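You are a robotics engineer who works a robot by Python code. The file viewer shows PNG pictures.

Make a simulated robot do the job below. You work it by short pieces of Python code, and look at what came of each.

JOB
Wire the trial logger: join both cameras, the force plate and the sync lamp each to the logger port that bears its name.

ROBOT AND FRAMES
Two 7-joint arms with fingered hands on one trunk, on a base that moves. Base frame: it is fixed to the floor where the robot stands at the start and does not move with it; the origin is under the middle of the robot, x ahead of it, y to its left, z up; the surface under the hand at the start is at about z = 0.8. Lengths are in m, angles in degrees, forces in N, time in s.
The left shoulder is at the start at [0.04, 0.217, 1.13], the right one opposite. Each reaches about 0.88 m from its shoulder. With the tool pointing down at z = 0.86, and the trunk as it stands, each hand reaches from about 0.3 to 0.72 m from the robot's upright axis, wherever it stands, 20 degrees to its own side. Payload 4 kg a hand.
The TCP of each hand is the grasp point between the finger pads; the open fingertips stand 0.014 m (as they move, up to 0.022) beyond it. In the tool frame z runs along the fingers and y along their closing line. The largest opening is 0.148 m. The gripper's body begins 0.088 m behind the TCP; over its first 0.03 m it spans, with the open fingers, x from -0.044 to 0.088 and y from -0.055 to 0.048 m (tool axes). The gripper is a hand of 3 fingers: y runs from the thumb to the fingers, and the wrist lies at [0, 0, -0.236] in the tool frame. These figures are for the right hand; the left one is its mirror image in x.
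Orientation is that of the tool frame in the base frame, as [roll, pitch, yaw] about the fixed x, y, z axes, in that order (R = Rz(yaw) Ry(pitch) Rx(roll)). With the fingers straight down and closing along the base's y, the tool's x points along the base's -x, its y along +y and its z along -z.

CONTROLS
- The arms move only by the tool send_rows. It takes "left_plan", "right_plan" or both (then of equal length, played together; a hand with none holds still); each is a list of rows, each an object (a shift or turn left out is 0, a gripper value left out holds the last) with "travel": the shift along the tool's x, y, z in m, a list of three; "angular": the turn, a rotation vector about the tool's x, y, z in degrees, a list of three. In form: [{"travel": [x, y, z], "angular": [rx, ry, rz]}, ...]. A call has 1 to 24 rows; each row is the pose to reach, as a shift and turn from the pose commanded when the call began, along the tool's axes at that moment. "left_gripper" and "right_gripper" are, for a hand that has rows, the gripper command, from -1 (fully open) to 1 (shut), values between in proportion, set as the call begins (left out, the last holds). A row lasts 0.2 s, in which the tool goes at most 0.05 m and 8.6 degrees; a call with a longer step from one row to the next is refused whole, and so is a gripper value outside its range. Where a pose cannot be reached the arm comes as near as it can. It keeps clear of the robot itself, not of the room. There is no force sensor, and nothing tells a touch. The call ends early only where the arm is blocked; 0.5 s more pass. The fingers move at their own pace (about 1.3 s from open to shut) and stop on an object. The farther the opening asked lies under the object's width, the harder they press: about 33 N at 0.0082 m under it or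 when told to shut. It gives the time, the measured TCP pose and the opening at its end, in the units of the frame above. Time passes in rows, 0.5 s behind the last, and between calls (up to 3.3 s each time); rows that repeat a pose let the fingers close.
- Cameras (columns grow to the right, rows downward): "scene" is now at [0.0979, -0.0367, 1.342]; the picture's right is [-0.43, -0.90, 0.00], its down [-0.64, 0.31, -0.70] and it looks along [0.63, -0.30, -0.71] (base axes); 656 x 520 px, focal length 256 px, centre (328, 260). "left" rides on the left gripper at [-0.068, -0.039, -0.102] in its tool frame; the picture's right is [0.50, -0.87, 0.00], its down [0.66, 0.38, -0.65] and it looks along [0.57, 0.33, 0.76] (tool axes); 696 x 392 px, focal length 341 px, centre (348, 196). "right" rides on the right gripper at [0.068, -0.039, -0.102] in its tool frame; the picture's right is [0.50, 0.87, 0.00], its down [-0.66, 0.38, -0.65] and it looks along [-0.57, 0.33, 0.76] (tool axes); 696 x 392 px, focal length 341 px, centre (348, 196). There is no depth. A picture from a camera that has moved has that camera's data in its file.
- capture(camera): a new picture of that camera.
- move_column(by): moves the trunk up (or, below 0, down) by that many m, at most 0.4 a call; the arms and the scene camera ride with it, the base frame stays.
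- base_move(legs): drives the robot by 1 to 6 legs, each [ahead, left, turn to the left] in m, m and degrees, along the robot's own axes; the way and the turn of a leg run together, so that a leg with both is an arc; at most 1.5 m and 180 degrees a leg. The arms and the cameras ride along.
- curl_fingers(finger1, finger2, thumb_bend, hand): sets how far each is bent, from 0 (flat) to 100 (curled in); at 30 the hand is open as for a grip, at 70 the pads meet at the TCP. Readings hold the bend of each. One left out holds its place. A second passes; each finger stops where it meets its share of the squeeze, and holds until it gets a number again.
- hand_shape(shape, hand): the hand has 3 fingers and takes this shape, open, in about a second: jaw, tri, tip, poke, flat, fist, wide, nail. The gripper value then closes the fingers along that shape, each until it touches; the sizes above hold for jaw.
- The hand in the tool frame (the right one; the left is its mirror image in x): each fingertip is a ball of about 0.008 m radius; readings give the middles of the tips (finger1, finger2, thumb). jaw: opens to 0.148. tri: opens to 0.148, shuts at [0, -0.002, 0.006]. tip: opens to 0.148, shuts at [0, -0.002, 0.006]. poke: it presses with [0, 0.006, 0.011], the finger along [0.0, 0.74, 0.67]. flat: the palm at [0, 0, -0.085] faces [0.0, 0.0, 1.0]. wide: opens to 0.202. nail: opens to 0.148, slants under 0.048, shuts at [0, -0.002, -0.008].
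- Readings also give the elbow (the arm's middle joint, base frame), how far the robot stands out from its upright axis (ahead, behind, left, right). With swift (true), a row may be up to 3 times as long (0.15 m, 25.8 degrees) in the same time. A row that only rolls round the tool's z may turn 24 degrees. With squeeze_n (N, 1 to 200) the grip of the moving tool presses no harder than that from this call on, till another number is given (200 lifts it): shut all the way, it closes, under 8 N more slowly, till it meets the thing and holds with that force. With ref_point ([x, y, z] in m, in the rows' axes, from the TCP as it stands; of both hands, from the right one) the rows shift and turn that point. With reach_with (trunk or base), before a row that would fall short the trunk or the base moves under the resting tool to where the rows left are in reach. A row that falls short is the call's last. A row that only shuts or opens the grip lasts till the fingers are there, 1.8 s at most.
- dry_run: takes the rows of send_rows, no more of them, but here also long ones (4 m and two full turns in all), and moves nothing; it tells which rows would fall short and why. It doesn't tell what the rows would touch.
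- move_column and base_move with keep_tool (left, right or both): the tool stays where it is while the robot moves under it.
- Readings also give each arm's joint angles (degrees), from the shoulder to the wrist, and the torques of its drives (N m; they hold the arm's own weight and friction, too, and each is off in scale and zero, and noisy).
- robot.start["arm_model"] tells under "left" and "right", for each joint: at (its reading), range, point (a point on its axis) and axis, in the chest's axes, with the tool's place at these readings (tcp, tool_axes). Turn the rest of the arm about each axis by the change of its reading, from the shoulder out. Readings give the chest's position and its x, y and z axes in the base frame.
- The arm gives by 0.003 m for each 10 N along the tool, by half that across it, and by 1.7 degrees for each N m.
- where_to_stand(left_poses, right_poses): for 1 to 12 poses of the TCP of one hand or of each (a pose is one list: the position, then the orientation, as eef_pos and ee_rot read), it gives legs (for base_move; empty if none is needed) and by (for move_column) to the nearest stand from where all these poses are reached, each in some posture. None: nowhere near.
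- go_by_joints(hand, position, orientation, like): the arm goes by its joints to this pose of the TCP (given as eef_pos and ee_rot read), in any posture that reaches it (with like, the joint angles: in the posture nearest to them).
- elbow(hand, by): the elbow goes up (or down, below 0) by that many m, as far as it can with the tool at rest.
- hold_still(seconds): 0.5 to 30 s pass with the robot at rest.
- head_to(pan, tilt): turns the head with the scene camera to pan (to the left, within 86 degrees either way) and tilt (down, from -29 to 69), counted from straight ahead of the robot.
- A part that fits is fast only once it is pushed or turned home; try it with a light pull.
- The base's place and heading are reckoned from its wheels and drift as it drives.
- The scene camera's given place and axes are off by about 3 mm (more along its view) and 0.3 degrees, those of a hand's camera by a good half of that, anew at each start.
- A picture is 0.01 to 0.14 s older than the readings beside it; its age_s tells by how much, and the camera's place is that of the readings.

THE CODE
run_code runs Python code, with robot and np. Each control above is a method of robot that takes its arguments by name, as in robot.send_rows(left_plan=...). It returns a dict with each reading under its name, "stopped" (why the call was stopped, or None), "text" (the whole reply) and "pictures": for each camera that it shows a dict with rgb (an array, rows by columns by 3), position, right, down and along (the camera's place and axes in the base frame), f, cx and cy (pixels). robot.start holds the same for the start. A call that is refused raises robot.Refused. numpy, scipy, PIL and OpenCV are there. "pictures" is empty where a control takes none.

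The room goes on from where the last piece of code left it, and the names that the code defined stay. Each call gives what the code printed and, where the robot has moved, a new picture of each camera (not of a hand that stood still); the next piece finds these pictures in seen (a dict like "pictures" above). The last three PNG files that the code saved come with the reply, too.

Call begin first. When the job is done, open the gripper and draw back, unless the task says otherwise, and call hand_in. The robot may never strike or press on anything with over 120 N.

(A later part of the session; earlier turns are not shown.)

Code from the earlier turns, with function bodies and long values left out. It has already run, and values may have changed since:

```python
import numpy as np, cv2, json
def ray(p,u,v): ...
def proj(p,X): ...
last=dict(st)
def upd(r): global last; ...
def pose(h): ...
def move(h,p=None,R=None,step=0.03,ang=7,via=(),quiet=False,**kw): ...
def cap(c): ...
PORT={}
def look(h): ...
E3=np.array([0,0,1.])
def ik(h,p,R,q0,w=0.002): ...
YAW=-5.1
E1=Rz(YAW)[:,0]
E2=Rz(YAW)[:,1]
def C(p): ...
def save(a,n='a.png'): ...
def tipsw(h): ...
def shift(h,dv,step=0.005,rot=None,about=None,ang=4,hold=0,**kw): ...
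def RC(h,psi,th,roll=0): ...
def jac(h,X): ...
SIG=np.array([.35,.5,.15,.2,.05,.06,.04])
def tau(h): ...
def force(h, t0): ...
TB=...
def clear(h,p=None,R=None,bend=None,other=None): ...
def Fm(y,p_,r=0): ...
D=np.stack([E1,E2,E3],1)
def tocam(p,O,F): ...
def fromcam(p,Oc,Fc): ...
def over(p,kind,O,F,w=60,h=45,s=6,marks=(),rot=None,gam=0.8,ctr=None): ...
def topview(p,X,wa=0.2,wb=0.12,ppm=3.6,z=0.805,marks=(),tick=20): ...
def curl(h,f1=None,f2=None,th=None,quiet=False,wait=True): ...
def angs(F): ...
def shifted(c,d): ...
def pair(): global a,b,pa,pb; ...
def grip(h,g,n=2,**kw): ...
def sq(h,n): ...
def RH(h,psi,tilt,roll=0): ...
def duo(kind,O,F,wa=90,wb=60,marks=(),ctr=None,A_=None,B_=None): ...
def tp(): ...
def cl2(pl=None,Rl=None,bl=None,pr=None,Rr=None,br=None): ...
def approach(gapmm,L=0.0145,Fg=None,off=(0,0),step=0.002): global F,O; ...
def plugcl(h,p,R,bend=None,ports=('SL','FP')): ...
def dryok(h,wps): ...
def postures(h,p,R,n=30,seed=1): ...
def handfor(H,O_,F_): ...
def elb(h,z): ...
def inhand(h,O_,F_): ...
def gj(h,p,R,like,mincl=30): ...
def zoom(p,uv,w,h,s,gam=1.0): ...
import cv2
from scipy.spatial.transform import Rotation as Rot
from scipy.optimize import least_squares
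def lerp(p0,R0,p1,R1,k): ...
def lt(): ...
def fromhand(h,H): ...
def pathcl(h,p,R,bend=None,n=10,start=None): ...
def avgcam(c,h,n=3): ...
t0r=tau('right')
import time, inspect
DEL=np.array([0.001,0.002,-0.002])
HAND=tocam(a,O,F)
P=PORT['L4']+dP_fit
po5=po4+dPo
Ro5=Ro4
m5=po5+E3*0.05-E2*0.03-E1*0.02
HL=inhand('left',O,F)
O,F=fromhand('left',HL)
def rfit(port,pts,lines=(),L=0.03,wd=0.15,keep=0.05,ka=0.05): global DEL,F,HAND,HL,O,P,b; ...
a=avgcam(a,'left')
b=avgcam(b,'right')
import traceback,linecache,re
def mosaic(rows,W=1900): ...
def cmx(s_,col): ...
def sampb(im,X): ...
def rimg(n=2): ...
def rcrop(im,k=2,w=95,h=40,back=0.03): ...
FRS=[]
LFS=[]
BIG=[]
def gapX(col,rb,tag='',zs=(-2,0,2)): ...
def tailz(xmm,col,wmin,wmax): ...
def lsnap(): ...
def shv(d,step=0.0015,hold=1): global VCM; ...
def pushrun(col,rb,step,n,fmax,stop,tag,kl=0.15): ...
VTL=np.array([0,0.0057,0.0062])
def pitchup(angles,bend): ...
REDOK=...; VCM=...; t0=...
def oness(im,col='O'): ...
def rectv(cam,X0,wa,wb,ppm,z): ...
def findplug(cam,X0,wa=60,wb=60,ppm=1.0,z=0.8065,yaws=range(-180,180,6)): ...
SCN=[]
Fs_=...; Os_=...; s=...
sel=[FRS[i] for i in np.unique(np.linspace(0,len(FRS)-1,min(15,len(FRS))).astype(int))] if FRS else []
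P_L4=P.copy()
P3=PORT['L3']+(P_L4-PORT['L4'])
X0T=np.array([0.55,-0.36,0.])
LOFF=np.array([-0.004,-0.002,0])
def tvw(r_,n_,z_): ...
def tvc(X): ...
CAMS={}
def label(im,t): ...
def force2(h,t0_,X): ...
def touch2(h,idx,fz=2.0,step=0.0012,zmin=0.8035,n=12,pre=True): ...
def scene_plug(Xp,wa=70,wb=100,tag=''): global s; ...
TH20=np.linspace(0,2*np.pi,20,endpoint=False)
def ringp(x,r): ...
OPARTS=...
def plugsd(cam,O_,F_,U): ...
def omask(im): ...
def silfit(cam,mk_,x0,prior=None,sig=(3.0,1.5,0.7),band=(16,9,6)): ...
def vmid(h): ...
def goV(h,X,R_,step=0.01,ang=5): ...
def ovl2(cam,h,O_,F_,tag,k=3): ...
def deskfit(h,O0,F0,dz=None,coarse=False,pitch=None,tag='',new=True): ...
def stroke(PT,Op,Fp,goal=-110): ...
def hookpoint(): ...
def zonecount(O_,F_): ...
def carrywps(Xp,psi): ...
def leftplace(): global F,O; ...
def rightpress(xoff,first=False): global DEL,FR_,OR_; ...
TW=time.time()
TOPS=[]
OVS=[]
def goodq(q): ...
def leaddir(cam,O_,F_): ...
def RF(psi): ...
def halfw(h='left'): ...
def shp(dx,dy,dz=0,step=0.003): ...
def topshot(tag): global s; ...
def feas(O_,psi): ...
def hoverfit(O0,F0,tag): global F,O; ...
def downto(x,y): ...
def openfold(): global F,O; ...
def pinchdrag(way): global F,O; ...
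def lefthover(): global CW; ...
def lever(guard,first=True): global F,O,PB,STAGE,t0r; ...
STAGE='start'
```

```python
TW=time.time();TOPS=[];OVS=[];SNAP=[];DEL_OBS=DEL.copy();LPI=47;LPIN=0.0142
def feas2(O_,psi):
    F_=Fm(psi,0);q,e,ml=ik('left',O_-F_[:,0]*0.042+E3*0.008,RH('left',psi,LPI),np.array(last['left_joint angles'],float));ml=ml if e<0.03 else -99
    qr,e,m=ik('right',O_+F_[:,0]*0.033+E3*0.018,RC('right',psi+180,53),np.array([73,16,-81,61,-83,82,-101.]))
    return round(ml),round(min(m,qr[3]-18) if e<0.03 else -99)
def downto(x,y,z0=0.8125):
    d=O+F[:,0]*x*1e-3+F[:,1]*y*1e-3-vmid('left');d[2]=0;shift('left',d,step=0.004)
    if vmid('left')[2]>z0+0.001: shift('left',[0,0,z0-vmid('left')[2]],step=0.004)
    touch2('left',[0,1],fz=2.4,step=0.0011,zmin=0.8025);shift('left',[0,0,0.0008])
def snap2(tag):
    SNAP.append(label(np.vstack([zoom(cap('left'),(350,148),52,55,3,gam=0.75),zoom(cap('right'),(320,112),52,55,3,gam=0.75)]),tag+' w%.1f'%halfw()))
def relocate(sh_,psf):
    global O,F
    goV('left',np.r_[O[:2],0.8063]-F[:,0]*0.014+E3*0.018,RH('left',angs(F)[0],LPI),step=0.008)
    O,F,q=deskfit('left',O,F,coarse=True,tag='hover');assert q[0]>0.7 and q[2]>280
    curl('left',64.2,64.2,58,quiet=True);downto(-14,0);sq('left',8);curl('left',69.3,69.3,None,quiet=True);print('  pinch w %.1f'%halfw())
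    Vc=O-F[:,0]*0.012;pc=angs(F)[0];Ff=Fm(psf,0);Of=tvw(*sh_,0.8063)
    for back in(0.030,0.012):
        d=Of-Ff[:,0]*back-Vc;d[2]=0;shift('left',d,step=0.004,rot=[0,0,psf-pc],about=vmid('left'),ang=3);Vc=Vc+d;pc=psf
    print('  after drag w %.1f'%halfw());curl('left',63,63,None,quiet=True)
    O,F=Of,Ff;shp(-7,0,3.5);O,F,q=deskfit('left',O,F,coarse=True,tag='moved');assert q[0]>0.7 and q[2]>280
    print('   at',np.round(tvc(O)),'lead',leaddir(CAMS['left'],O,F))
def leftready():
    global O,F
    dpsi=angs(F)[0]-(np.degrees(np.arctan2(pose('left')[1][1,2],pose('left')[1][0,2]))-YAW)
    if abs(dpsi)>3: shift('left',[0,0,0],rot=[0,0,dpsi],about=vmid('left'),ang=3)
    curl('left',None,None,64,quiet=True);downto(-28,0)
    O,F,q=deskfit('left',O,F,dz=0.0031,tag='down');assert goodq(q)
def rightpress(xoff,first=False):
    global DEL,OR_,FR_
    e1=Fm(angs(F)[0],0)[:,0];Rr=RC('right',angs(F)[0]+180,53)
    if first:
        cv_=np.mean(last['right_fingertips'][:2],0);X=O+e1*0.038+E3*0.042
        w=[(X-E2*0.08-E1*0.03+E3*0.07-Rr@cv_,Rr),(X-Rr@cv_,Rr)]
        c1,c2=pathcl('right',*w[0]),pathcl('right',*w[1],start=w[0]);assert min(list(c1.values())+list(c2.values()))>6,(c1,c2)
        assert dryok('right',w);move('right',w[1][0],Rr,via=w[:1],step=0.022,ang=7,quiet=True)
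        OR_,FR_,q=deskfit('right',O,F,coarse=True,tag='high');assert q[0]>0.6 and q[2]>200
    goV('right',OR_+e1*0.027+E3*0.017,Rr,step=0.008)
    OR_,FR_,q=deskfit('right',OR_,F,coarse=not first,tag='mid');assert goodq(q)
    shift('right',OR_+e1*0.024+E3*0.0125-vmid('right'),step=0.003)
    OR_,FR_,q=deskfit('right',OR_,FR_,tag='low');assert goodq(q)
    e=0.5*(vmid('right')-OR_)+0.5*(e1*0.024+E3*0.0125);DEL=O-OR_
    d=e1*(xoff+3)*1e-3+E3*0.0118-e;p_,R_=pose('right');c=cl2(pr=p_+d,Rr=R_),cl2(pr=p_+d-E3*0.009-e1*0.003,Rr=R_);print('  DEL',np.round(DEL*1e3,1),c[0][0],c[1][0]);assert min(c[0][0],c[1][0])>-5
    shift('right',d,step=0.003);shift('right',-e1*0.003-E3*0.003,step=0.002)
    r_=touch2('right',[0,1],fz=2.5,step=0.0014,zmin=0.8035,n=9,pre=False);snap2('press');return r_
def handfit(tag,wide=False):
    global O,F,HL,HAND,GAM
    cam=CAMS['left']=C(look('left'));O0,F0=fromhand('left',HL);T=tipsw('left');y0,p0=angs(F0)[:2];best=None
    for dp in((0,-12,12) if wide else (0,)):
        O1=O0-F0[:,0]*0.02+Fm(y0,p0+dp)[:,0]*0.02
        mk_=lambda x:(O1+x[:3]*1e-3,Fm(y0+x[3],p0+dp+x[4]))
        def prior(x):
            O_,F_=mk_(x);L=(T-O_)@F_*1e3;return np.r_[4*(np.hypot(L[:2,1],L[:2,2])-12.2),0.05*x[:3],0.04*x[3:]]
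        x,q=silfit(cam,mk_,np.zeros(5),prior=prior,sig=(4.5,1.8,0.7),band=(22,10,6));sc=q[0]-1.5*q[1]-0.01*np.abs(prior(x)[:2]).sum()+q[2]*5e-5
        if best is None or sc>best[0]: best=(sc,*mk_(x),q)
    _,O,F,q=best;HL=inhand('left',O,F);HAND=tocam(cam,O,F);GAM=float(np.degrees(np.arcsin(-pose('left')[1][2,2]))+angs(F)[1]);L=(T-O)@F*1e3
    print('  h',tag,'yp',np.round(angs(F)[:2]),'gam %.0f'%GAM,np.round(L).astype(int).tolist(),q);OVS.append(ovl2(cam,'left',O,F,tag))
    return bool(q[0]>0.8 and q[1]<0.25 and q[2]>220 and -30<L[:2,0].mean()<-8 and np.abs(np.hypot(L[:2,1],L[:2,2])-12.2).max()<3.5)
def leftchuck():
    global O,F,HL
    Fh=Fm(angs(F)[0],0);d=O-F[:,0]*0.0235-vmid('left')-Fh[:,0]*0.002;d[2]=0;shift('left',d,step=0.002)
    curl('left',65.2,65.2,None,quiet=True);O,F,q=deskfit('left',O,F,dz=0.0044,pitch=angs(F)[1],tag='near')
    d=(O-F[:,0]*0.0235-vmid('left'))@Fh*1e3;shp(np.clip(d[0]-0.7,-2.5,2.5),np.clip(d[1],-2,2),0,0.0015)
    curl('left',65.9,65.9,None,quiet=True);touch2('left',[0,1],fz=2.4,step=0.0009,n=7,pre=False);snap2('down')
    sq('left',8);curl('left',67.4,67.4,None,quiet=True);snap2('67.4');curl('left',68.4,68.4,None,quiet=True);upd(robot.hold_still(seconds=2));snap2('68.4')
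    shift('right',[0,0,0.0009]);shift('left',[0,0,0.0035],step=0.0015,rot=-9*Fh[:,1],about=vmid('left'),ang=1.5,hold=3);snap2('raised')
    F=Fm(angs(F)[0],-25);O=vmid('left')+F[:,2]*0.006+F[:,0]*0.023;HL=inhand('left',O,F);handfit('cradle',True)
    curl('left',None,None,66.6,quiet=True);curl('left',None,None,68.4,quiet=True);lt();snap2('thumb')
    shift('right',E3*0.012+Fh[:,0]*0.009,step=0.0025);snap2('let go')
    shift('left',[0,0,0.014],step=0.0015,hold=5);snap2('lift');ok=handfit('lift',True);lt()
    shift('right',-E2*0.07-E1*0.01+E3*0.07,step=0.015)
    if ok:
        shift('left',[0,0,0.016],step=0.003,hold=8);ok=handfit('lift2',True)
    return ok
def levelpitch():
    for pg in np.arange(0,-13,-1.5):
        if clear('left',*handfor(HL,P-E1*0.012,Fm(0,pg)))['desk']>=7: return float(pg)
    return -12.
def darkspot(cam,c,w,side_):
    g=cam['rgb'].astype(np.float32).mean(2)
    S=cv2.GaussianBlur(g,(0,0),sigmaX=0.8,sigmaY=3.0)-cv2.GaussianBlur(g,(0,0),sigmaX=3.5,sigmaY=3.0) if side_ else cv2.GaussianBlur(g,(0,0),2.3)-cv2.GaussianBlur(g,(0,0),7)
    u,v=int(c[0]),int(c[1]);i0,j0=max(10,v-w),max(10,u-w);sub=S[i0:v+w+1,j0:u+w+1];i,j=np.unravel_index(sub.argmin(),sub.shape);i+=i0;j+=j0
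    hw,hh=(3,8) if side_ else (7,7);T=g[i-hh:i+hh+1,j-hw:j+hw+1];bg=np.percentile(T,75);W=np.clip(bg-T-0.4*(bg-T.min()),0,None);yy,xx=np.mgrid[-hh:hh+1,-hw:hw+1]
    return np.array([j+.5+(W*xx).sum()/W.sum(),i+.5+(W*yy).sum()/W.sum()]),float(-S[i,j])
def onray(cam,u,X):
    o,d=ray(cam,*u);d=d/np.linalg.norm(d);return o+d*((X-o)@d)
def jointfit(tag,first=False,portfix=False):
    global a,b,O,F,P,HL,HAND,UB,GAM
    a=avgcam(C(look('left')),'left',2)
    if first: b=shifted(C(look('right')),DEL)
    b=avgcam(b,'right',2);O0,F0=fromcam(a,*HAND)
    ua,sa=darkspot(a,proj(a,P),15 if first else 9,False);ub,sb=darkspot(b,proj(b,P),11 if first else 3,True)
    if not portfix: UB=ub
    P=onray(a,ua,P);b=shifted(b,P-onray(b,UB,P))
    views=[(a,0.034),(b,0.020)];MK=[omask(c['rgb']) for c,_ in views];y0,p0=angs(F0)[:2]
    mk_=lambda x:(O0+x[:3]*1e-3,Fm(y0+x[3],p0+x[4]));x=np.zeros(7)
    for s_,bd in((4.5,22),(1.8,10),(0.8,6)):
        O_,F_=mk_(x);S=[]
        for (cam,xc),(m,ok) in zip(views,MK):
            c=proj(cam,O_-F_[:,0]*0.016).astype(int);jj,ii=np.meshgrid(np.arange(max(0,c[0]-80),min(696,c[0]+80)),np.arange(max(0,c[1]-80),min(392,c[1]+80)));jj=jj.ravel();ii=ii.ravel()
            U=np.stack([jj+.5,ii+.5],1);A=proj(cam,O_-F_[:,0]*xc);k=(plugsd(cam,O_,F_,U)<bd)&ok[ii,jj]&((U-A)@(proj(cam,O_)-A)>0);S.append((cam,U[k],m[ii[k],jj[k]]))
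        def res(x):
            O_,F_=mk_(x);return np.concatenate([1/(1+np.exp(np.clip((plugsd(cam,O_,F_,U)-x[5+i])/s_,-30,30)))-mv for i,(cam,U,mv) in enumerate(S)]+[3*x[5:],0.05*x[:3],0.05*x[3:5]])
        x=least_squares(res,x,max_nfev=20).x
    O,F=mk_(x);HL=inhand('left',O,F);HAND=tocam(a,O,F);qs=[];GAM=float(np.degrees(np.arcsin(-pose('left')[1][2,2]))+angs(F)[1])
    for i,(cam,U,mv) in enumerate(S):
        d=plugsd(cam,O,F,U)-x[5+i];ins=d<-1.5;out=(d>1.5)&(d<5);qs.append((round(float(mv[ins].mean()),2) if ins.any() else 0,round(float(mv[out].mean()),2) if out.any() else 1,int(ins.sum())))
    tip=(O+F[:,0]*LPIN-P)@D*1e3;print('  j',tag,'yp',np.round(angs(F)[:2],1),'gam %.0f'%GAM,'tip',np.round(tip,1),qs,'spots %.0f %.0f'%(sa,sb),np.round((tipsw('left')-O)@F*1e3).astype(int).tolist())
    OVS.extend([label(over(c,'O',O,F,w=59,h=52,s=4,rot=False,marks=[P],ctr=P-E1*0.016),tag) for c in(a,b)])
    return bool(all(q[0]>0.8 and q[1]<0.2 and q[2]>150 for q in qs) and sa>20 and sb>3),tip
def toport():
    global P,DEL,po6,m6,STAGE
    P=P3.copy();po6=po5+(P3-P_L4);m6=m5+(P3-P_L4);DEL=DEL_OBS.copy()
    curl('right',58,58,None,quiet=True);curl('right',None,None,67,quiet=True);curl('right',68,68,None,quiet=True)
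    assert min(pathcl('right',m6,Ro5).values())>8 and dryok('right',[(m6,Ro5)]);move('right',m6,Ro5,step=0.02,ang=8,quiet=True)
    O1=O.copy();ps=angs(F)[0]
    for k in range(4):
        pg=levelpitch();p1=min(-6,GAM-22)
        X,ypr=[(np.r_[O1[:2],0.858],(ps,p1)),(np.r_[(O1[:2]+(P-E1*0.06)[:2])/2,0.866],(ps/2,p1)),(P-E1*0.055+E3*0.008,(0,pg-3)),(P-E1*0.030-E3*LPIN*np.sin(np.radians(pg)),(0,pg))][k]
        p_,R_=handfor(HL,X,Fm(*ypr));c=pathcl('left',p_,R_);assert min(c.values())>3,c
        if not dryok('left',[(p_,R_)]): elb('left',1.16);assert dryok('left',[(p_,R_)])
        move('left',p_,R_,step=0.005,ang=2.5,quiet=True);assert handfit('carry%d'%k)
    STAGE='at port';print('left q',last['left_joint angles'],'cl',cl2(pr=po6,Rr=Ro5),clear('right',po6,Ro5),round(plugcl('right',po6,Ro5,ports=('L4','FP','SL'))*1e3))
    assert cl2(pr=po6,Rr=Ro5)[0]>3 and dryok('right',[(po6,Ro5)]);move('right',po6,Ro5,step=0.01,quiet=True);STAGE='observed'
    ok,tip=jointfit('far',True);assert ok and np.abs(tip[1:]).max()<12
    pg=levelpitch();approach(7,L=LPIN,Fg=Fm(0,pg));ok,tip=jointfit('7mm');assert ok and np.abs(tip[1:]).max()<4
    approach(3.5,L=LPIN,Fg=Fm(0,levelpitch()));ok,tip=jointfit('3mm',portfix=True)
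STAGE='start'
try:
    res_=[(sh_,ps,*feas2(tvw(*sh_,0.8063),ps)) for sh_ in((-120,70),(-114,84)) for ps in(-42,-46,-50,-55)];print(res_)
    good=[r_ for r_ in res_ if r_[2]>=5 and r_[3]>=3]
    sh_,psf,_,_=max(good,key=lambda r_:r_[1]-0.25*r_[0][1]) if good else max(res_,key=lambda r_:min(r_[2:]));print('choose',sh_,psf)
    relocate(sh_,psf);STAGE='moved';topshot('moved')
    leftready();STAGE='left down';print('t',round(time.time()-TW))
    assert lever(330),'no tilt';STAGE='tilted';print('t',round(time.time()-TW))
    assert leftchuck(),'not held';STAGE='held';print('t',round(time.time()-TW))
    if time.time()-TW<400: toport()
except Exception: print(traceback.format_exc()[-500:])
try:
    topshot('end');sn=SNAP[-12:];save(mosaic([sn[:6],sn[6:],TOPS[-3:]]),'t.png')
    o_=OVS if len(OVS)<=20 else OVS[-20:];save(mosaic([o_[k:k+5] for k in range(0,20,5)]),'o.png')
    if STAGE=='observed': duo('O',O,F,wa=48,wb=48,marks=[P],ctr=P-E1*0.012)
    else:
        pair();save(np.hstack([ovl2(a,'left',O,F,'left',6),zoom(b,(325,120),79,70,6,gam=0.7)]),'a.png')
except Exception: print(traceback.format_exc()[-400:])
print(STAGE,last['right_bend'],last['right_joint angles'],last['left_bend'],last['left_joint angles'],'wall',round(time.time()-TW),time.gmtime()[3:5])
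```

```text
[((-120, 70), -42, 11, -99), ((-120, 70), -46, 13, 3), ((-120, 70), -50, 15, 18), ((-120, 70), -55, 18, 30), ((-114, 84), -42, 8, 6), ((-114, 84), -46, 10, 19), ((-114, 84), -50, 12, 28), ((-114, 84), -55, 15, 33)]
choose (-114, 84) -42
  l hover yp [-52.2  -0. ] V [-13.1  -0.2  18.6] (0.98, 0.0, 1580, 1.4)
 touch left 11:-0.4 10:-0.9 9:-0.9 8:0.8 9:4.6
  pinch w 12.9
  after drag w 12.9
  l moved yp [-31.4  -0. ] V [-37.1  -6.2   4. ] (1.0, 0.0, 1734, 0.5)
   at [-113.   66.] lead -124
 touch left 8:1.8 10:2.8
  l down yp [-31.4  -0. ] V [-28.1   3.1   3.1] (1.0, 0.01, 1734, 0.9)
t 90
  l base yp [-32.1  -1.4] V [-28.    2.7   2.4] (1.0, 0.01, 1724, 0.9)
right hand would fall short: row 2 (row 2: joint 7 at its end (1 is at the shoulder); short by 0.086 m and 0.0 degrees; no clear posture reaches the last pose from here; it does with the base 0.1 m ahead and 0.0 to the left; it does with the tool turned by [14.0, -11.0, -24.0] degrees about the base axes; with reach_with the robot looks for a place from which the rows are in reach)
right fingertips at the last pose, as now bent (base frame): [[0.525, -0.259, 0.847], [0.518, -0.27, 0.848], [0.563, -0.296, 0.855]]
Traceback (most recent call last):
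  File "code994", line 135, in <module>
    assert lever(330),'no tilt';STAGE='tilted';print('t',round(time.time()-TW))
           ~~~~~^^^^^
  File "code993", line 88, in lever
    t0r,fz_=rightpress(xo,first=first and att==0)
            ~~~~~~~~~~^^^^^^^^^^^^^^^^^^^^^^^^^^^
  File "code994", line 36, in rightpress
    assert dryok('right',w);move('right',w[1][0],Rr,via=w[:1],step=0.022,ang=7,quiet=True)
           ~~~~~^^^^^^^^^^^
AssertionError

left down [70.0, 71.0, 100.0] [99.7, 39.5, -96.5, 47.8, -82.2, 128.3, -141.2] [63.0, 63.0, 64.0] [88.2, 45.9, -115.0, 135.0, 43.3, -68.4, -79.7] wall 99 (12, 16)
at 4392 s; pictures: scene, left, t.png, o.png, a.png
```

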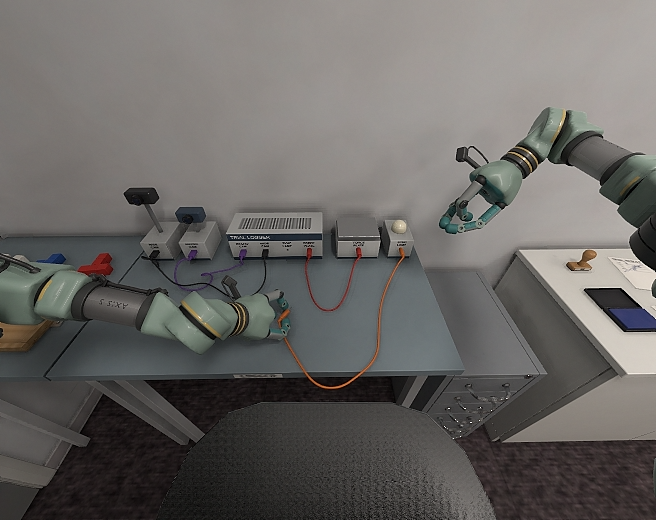

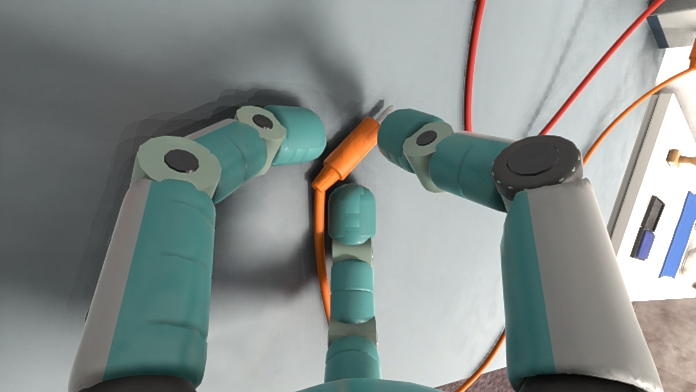

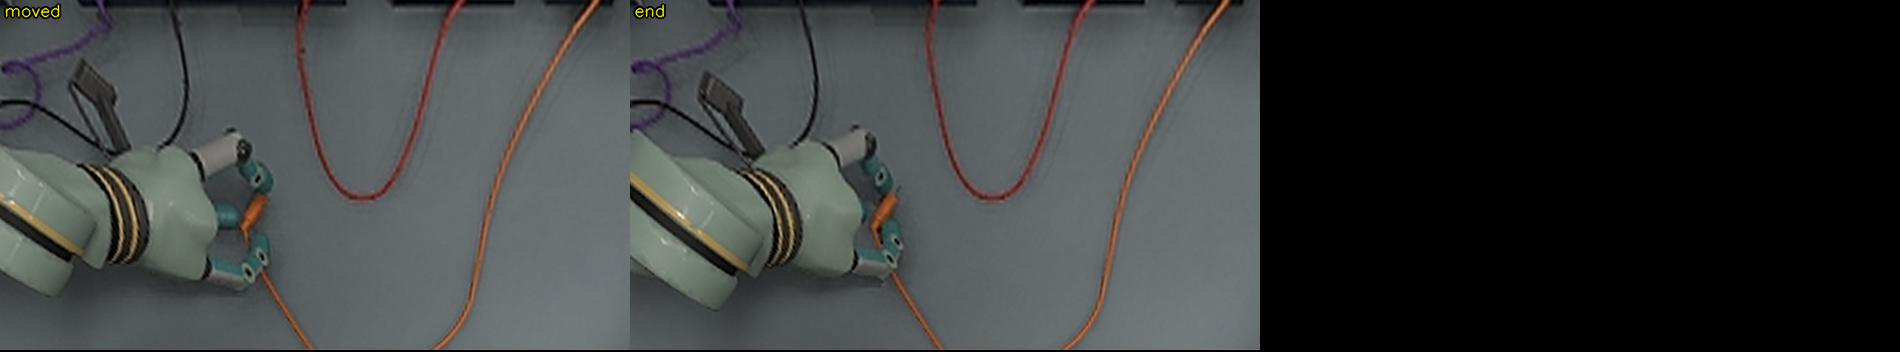

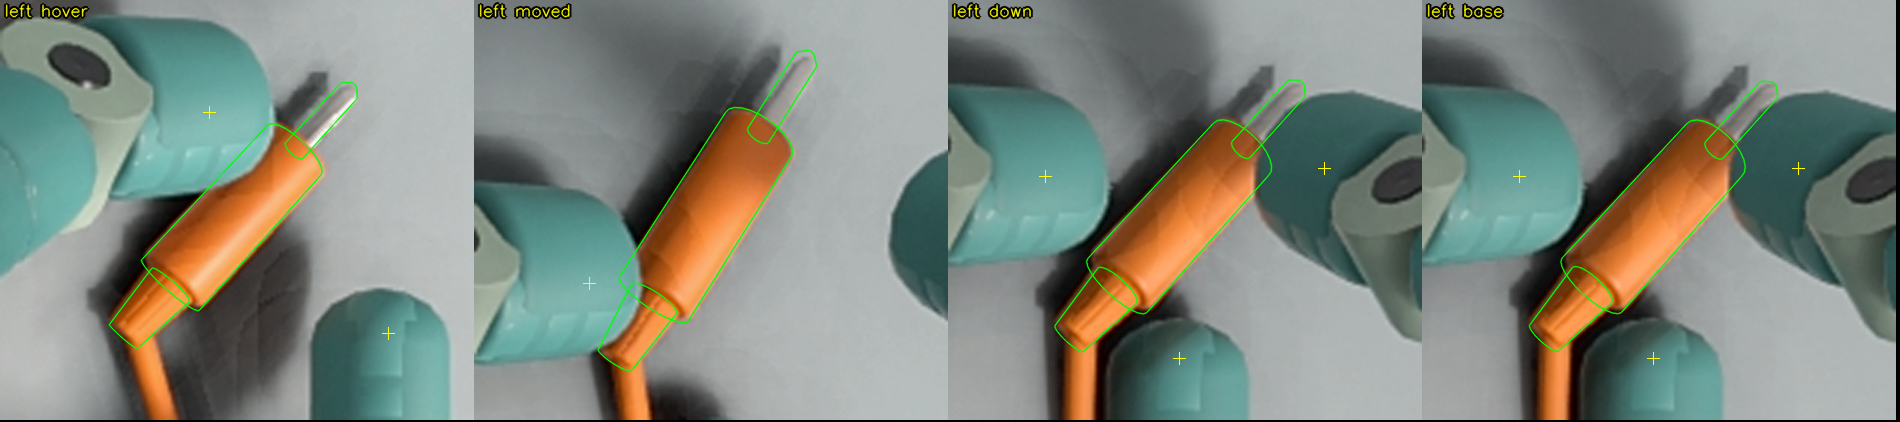

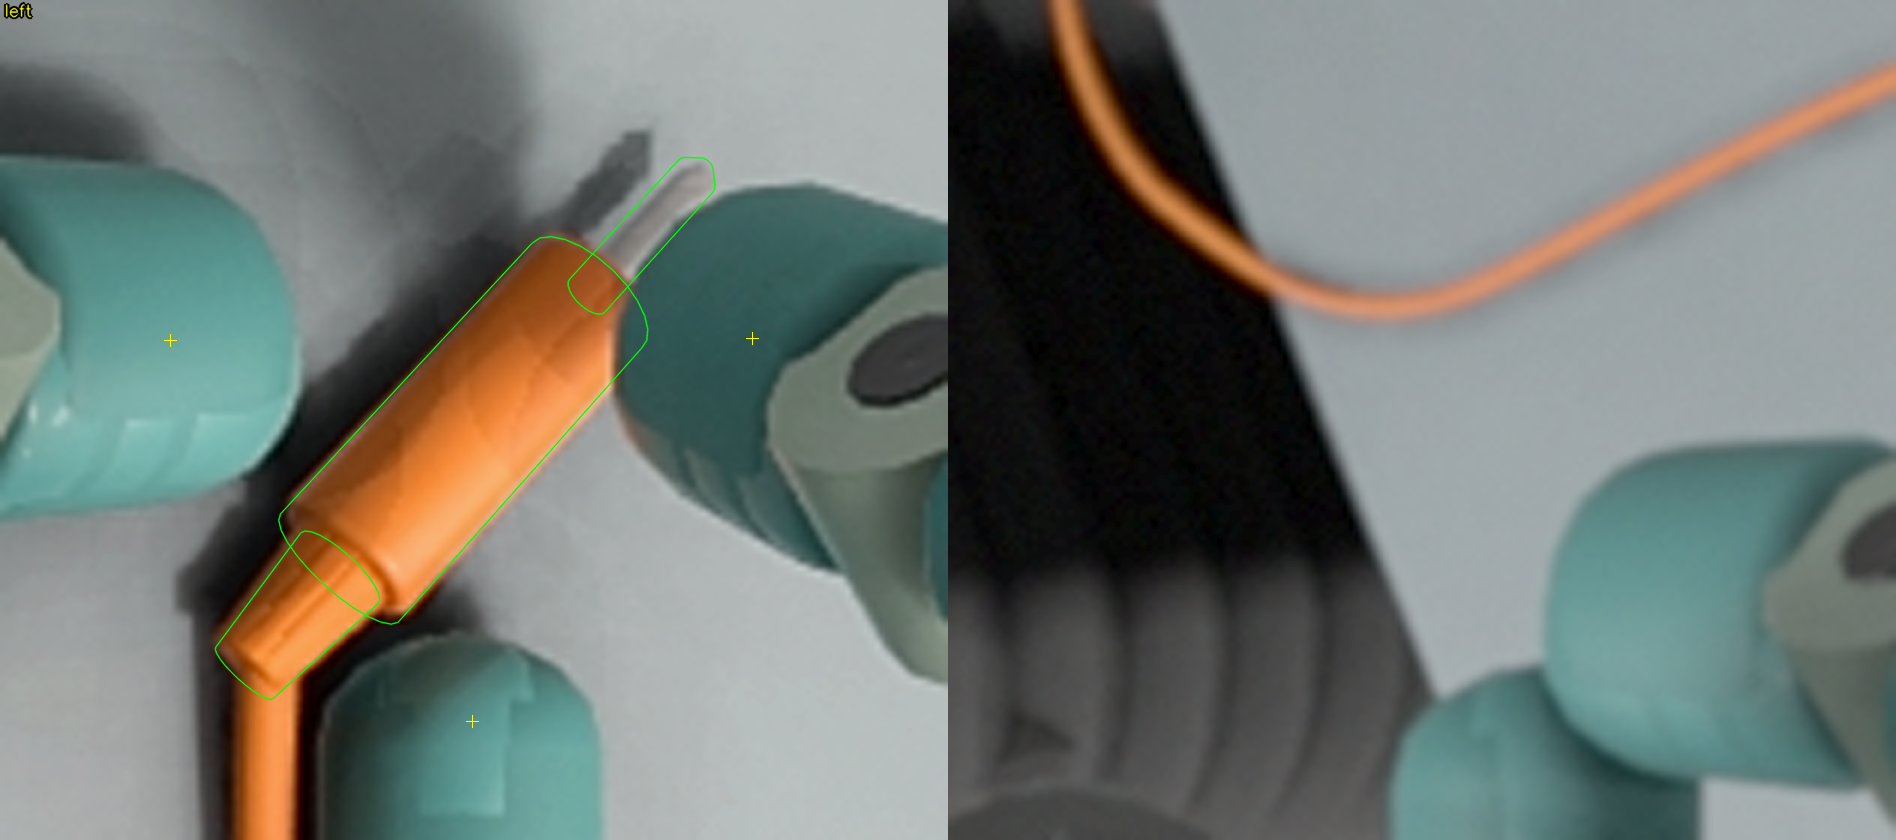

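```python
TW=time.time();TOPS=[];OVS=[];SNAP=[];LEAN=6
def snap2(tag): SNAP.append(label(zoom(cap('left'),(356,144),52,58,3,gam=0.75),tag+' w%.1f'%halfw()))
def goright(w,extra=()):
    st=None;cs=[]
    for x in w: cs.append(min(pathcl('right',*x,start=st).values()));st=x
    if min(cs)>3 and dryok('right',list(w)+list(extra)): move('right',*w[-1],via=w[:-1],step=0.025,ang=8,quiet=True);return
    print('  right path',cs);hi=w[-2] if len(w)>1 else w[-1]
    ps_=sorted([t for t in postures('right',hi[0],hi[1]) if t[2][2]>0.97],key=lambda t:-t[1]+0.1*np.abs(t[0]-np.array(last['right_joint angles'])).max())
    assert any(gj('right',hi[0],hi[1],t[0],mincl=12) for t in ps_[:3]);assert min(pathcl('right',*w[-1]).values())>0 and dryok('right',[w[-1]]+list(extra))
    move('right',*w[-1],step=0.015,quiet=True)
def rightpress2(xoff):
    global DEL,OR_,FR_,LEAN
    psi=angs(F)[0];e1=Fm(psi,0)[:,0];far=pose('right')[1][2,2]>-0.95
    if far:
        curl('right',58,58,None,quiet=True);curl('right',None,None,0,quiet=True);upd(robot.hold_still(seconds=1.5))
        th=np.array(last['right_fingertips'])[2]*1e3;LEAN=float(np.clip(np.degrees((5-th[2]-5.5)/(2-th[1])),2,7));print('  thumb',np.round(th),'lean %.1f'%LEAN)
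    curl('right',61,61,None,quiet=True)
    Rr=RH('right',psi,90+LEAN);cv_=np.mean(last['right_fingertips'][:2],0);X=np.r_[O[:2],0.8063]+e1*0.034+E3*0.03
    w=([(np.array([0.50,-0.46,1.0]),RH('right',40,75))] if far else [])+([(X+e1*0.012-E2*0.04+E3*0.09-Rr@cv_,Rr)] if vmid('right')[2]>0.87 else [])+[(X-Rr@cv_,Rr)]
    goright(w,[(X-e1*0.03-E3*0.03-Rr@cv_,Rr)])
    OR_,FR_,q=deskfit('right',O,F,coarse=True,tag='high');assert q[0]>0.6 and q[2]>200
    d=OR_+e1*0.026-vmid('right');d[2]=0;shift('right',d,step=0.005);shift('right',[0,0,0.8135-vmid('right')[2]],step=0.005)
    touch2('right',[0,1],fz=2.4,step=0.0013,zmin=0.802);shift('right',[0,0,0.0008])
    OR_,FR_,q=deskfit('right',OR_,FR_,dz=0.0027,tag='down');assert q[0]>0.6 and q[2]>200
    p_,R_=pose('right');rel_=p_-OR_+E3*0.011;DEL=O-OR_
    shift('right',E3*0.011,step=0.004);sq('right',12);curl('right',68,68,None,quiet=True);curl('right',72.5,72.5,None)
    d=e1*xoff*1e-3+E3*0.0118-rel_-R_@np.mean(last['right_fingertips'][:2],0);p_,R_=pose('right')
    c=cl2(pr=p_+d,Rr=R_),cl2(pr=p_+d-E3*0.009,Rr=R_);print('  DEL',np.round(DEL*1e3,1),[(float(t[0]),t[1],t[2]) for t in c])
    if min(c[0][0],c[1][0])<-6: shp(-3,0)
    shift('right',d,step=0.003);snap2('over pin')
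    r_=touch2('right',[0,1],fz=2.6,step=0.0014,zmin=0.802,n=11);snap2('press');return r_
def lever2():
    global O,F,PB
    for att,xo in enumerate((9.7,8.0)):
        if att:
            shift('right',E3*0.014+Fm(angs(F)[0],0)[:,0]*0.014,step=0.003);O,F,q=deskfit('left',O,Fm(angs(F)[0],0),dz=0.0031,coarse=True,tag='again')
        _,Fb_,q=deskfit('left',O,F,dz=0.0031,pitch=0,tag='base',new=False);PB=float(np.clip(angs(Fb_)[1],-3,3));OVS.pop()
        t0r,fz_=rightpress2(xo);O,F,q=deskfit('left',O,F,dz=0.0031,pitch=-8,tag='press')
        if angs(F)[1]-PB>-11:
            sq('right',20);curl('right',75.5,75.5,None);shift('right',[0,0,-0.0012]);snap2('press2');O,F,q=deskfit('left',O,F,dz=0.0031,pitch=-8,tag='press2')
        if angs(F)[1]-PB<-7.5: return True
    shift('right',E3*0.014+Fm(angs(F)[0],0)[:,0]*0.016,step=0.003);shift('right',-E2*0.07-E1*0.01+E3*0.07,step=0.015);F=Fm(angs(F)[0],0);return False
def tcpmask():
    m=omask(cap('left')['rgb'])[0]>0.5;return m[105:195,305:400]
def liftcheck(rightaway):
    shift('left',[0,0,0.013],step=0.0015,hold=5);snap2('lift');m1=tcpmask();H0=HL;ok=handfit('lift',True);lt()
    if rightaway: shift('right',-E2*0.07-E1*0.01+E3*0.07,step=0.015)
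    shift('left',[0,0,0.016],step=0.003,hold=8);snap2('lift2');m2=tcpmask();iou=(m1&m2).sum()/max(1,(m1|m2).sum());print('  iou %.2f'%iou,m2.sum())
    ok=handfit('lift2',True)
    return ('good' if ok else 'odd') if (iou>0.45 and m2.sum()>250) or (ok and iou>0.3) else 'lost'
def leftchuck():
    global O,F,HL
    Fh=Fm(angs(F)[0],0);dpsi=angs(F)[0]-(np.degrees(np.arctan2(pose('left')[1][1,2],pose('left')[1][0,2]))-YAW)
    d=O-F[:,0]*0.0235-vmid('left')-Fh[:,0]*0.002;d[2]=0;shift('left',d,step=0.002,rot=[0,0,float(np.clip(dpsi,-10,10))],about=vmid('left'),ang=2)
    curl('left',65.2,65.2,None,quiet=True);O,F,q=deskfit('left',O,F,dz=0.0044,pitch=angs(F)[1],tag='near')
    d=(O-F[:,0]*0.0235-vmid('left'))@Fh*1e3;shp(np.clip(d[0]-0.7,-2.5,2.5),np.clip(d[1],-2,2),0,0.0015)
    curl('left',65.9,65.9,None,quiet=True);touch2('left',[0,1],fz=2.4,step=0.0009,n=7,pre=False);snap2('down')
    sq('left',8);curl('left',67.4,67.4,None,quiet=True);snap2('67.4');curl('left',68.4,68.4,None,quiet=True);upd(robot.hold_still(seconds=2));snap2('68.4')
    shift('right',[0,0,0.0009]);shift('left',[0,0,0.0035],step=0.0015,rot=-9*Fh[:,1],about=vmid('left'),ang=1.5,hold=3);snap2('raised')
    F=Fm(angs(F)[0],-24);O=vmid('left')+F[:,2]*0.005+F[:,0]*0.023;HL=inhand('left',O,F);handfit('cradle',True)
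    curl('left',None,None,67,quiet=True);curl('left',None,None,68.4,quiet=True);lt();snap2('thumb')
    shift('right',E3*0.007+Fh[:,0]*0.004,step=0.002);shift('right',E3*0.008+Fh[:,0]*0.015,step=0.004);snap2('let go')
    return liftcheck(True)
def refind(Od,Fd):
    global O,F
    curl('left',62,62,58,quiet=True);goV('left',np.r_[Od[:2],0.8063]-Fd[:,0]*0.02+E3*0.022,RH('left',angs(Fd)[0],LPI),step=0.005)
    O,F,q=deskfit('left',Od,Fd,coarse=True,tag='refind');assert q[0]>0.75 and q[2]>280
    th=leaddir(CAMS['left'],O,F);print('   at',np.round(tvc(O)),'lead',th);curl('left',63,63,None,quiet=True)
def alignleft(pitch):
    R_=RH('left',angs(F)[0],pitch);rv=Rot.from_matrix(R_@pose('left')[1].T).as_rotvec(degrees=True)
    if np.linalg.norm(rv)>2.5: shift('left',[0,0,0],rot=rv,about=vmid('left'),ang=3)
def directpinch():
    global O,F,HL
    shp(0,0,4);alignleft(44);curl('left',64.4,64.4,63,quiet=True);O,F,q=deskfit('left',O,F,coarse=True,tag='direct')
    downto(-20,0);shift('left',[0,0,-0.0006]);sq('left',9);curl('left',69.2,69.2,None,quiet=True);snap2('pinch')
    touch2('left',[0,1],fz=9,step=0.0008,n=6,pre=False,zmin=0.802);snap2('seated')
    O=vmid('left')+F[:,0]*0.018-E3*0.0015;HL=inhand('left',O,F);shift('left',[0,0,0.003],step=0.001)
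    r_=liftcheck(False)
    if r_!='lost': curl('left',None,None,66,quiet=True)
    return r_
def toport():
    global P,DEL,po6,m6,STAGE
    P=P3.copy();po6=po5+(P3-P_L4);m6=m5+(P3-P_L4);DEL=DEL_OBS.copy()
    curl('right',60,60,67,quiet=True);curl('right',68,68,None,quiet=True);p_,R_=pose('right')
    goright([(p_+E3*0.06-E2*0.03,R_),(m6+E3*0.05-E1*0.015,Ro5),(m6,Ro5)],[(po6,Ro5)])
    O1=O.copy();ps=angs(F)[0]
    for k in range(4):
        pg=levelpitch();p1=min(-4,GAM-22)
        X,ypr=[(np.r_[O1[:2],0.856],(ps,p1)),(np.r_[(O1[:2]+(P-E1*0.06)[:2])/2,0.864],(ps/2,p1)),(P-E1*0.040+E3*0.024,(0,pg-3)),(P-E1*0.030-E3*LPIN*np.sin(np.radians(pg)),(0,pg))][k]
        p_,R_=handfor(HL,X,Fm(*ypr));c=pathcl('left',p_,R_);assert min(c.values())>1,c
        if not dryok('left',[(p_,R_)]):
            if k==0: continue
            elb('left',1.16);assert dryok('left',[(p_,R_)])
        move('left',p_,R_,step=0.004,ang=2.5,quiet=True);assert handfit('carry%d'%k) or handfit('carry%d again'%k,True)
    STAGE='at port';print('left q',last['left_joint angles'],'cl',float(cl2(pr=po6,Rr=Ro5)[0]),clear('right',po6,Ro5))
    assert cl2(pr=po6,Rr=Ro5)[0]>2 and dryok('right',[(po6,Ro5)]);move('right',po6,Ro5,step=0.01,quiet=True)
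    ok,tip=jointfit('far',True);STAGE='observed';assert ok and np.abs(tip[1:]).max()<12
    approach(7.5,L=LPIN,Fg=Fm(0,levelpitch()));ok,tip=jointfit('7mm');assert ok and np.abs(tip[1:]).max()<4
    approach(3.5,L=LPIN,Fg=Fm(0,levelpitch()));ok,tip=jointfit('3mm',portfix=True)
STAGE='start';RES='lost'
try:
    curl('left',None,None,65.3,quiet=True);shp(-2,-2.7,0,0.0015)
    O,F,q=deskfit('left',O,F,dz=0.0031,coarse=True,tag='start');Od_,Fd_=O.copy(),F.copy()
    for att_ in range(3):
        if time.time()-TW>330: break
        if att_: refind(Od_,Fd_);Od_,Fd_=O.copy(),F.copy()
        if att_==1: alignleft(LPI);curl('left',None,None,65.3,quiet=True);downto(-30,0);O,F,q=deskfit('left',O,F,dz=0.0031,tag='down')
        if att_<2 and lever2(): STAGE='tilted';RES=leftchuck();MODE='chuck'
        else: RES=directpinch();MODE='pinch'
        print(MODE,RES,'t',round(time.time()-TW));STAGE=RES
        if RES!='lost': break
    if RES=='good' and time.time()-TW<400: toport()
except Exception: print(traceback.format_exc()[-450:])
try:
    topshot('end');sn=SNAP[-24:];save(mosaic([sn[k:k+6] for k in range(0,24,6)]+[TOPS[-1:]]),'t.png')
    o_=OVS if len(OVS)<=20 else OVS[:6]+OVS[-14:];save(mosaic([o_[k:k+5] for k in range(0,20,5)]),'o.png')
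    if STAGE=='observed': duo('O',O,F,wa=48,wb=48,marks=[P],ctr=P-E1*0.012)
    else:
        pair();save(np.hstack([ovl2(a,'left',O,F,'left',6),zoom(b,(400,170),79,70,6,gam=0.7)]),'a.png')
except Exception: print(traceback.format_exc()[-400:])
print(STAGE,last['right_bend'],last['right_joint angles'],last['left_bend'],last['left_joint angles'],'wall',round(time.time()-TW),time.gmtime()[3:5])
```

```text
l start yp [-32.2  -0. ] V [-30.5  -0.4   3.1] (1.0, 0.02, 1676, 1.0)
  l base yp [-31.6   1.1] V [-30.5  -0.    3.7] (1.0, 0.02, 1675, 1.1)
  thumb [  -1. -113.  -13.] lean 6.3
  r high yp [-30.9  -0. ] V [28.4  0.9 28.7] (0.9, 0.0, 437, -0.3)
 touch right 12:0.8 11:-0.6 9:0.8 9:3.9
  r down yp [-31.5  -0. ] V [27.9  0.7  2.7] (0.97, 0.01, 1256, 0.4)
bend [71.0, 71.0, 8.0] tips [[7.6, 2.6, 4.5], [-7.6, 2.5, 4.3], [0.1, -115.0, -16.5]]
  DEL [ 0.2  2.4 -1.3] [(-1.5, 35, 21), (0.8, 35, 20)]
 touch right 17:0.1 15:1.2 15:1.4 14:3.8
  l press yp [-32.5 -19.2] V [-30.4  -1.9  -7.3] (1.0, 0.0, 1353, 0.3)
  l near yp [-36.4 -19.1] V [-22.2  -1.6  -3. ] (1.0, 0.0, 1619, 0.8)
 touch left 8:0.4 9:2.6
  h cradle yp [-18.  -7.] gam 31 [[-14, 11, -5], [-19, -10, -7], [-6, -4, 14]] (1.0, 0.0, 1629, 0.0)
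   L [67.0, 67.0, 68.0] [[-11.0, 6.1, 5.8], [10.0, 7.3, 7.2], [-0.5, -10.7, 6.6]]
  h lift yp [-22.  -9.] gam 29 [[-17, 11, -4], [-20, -10, -6], [-10, -2, 10]] (0.99, 0.0, 1357, 0.1)
   L [67.0, 67.0, 68.0] [[-11.0, 6.1, 5.8], [10.0, 7.3, 7.2], [-0.5, -10.7, 6.6]]
  iou 0.98 1442
  h lift2 yp [-25. -12.] gam 26 [[-19, 10, -2], [-21, -10, -5], [-12, -2, 12]] (0.99, 0.0, 1329, 0.0)
chuck good t 224
  h carry0 yp [-17.   5.] gam 35 [[-15, 11, -6], [-20, -10, -8], [-8, -2, 7]] (1.0, 0.0, 1408, -0.3)
  h carry1 yp [-16.  -9.] gam 30 [[-18, 10, -4], [-21, -10, -6], [-11, -2, 10]] (1.0, 0.0, 1354, 0.3)
  h carry2 yp [-1. -5.] gam 29 [[-19, 10, -4], [-22, -10, -6], [-12, -2, 11]] (1.0, 0.0, 1340, 0.4)
  h carry3 yp [5. 7.] gam 36 [[-14, 11, -6], [-19, -10, -7], [-7, -2, 7]] (1.0, 0.0, 1409, -0.1)
left q [80.0, 36.2, -105.1, 112.4, 30.2, -76.9, -64.0] cl 42.0 {'desk': 57, 'FP': 13, 'other': 55}
  j far yp [-11.3 -11.4] gam 18 tip [-16.7  -5.5  -6. ] [(1.0, 0.0, 1082), (1.0, 0.0, 754)] spots 83 21 [[-22, 12, -5], [-20, -9, -6], [-16, 1, 11]]
move [9.2 5.5 6. ] [ -1.1 -11.3  11.3]
  j 7mm yp [2.8 1.9] gam 19 tip [-7.1  0.6  1.1] [(1.0, 0.0, 1144), (1.0, 0.0, 762)] spots 79 22 [[-22, 10, -5], [-22, -11, -7], [-16, -1, 10]]
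move [ 3.6 -0.6 -1.1] [-0.   1.9 -2.8]
  j 3mm yp [-1.7 -1.7] gam 17 tip [-2.6 -0.2 -1.7] [(1.0, 0.0, 1123), (1.0, 0.0, 773)] spots 68 18 [[-22, 11, -4], [-21, -10, -5], [-16, 0, 12]]
observed [68.0, 68.0, 67.0] [80.2, 11.2, -81.2, 40.1, -81.6, 103.0, -11.9] [67.0, 67.0, 68.0] [72.8, 31.4, -102.7, 108.8, 21.8, -91.7, -51.8] wall 351 (12, 27)
at 4492 s; pictures: scene, right, left, t.png, o.png, a.png
```

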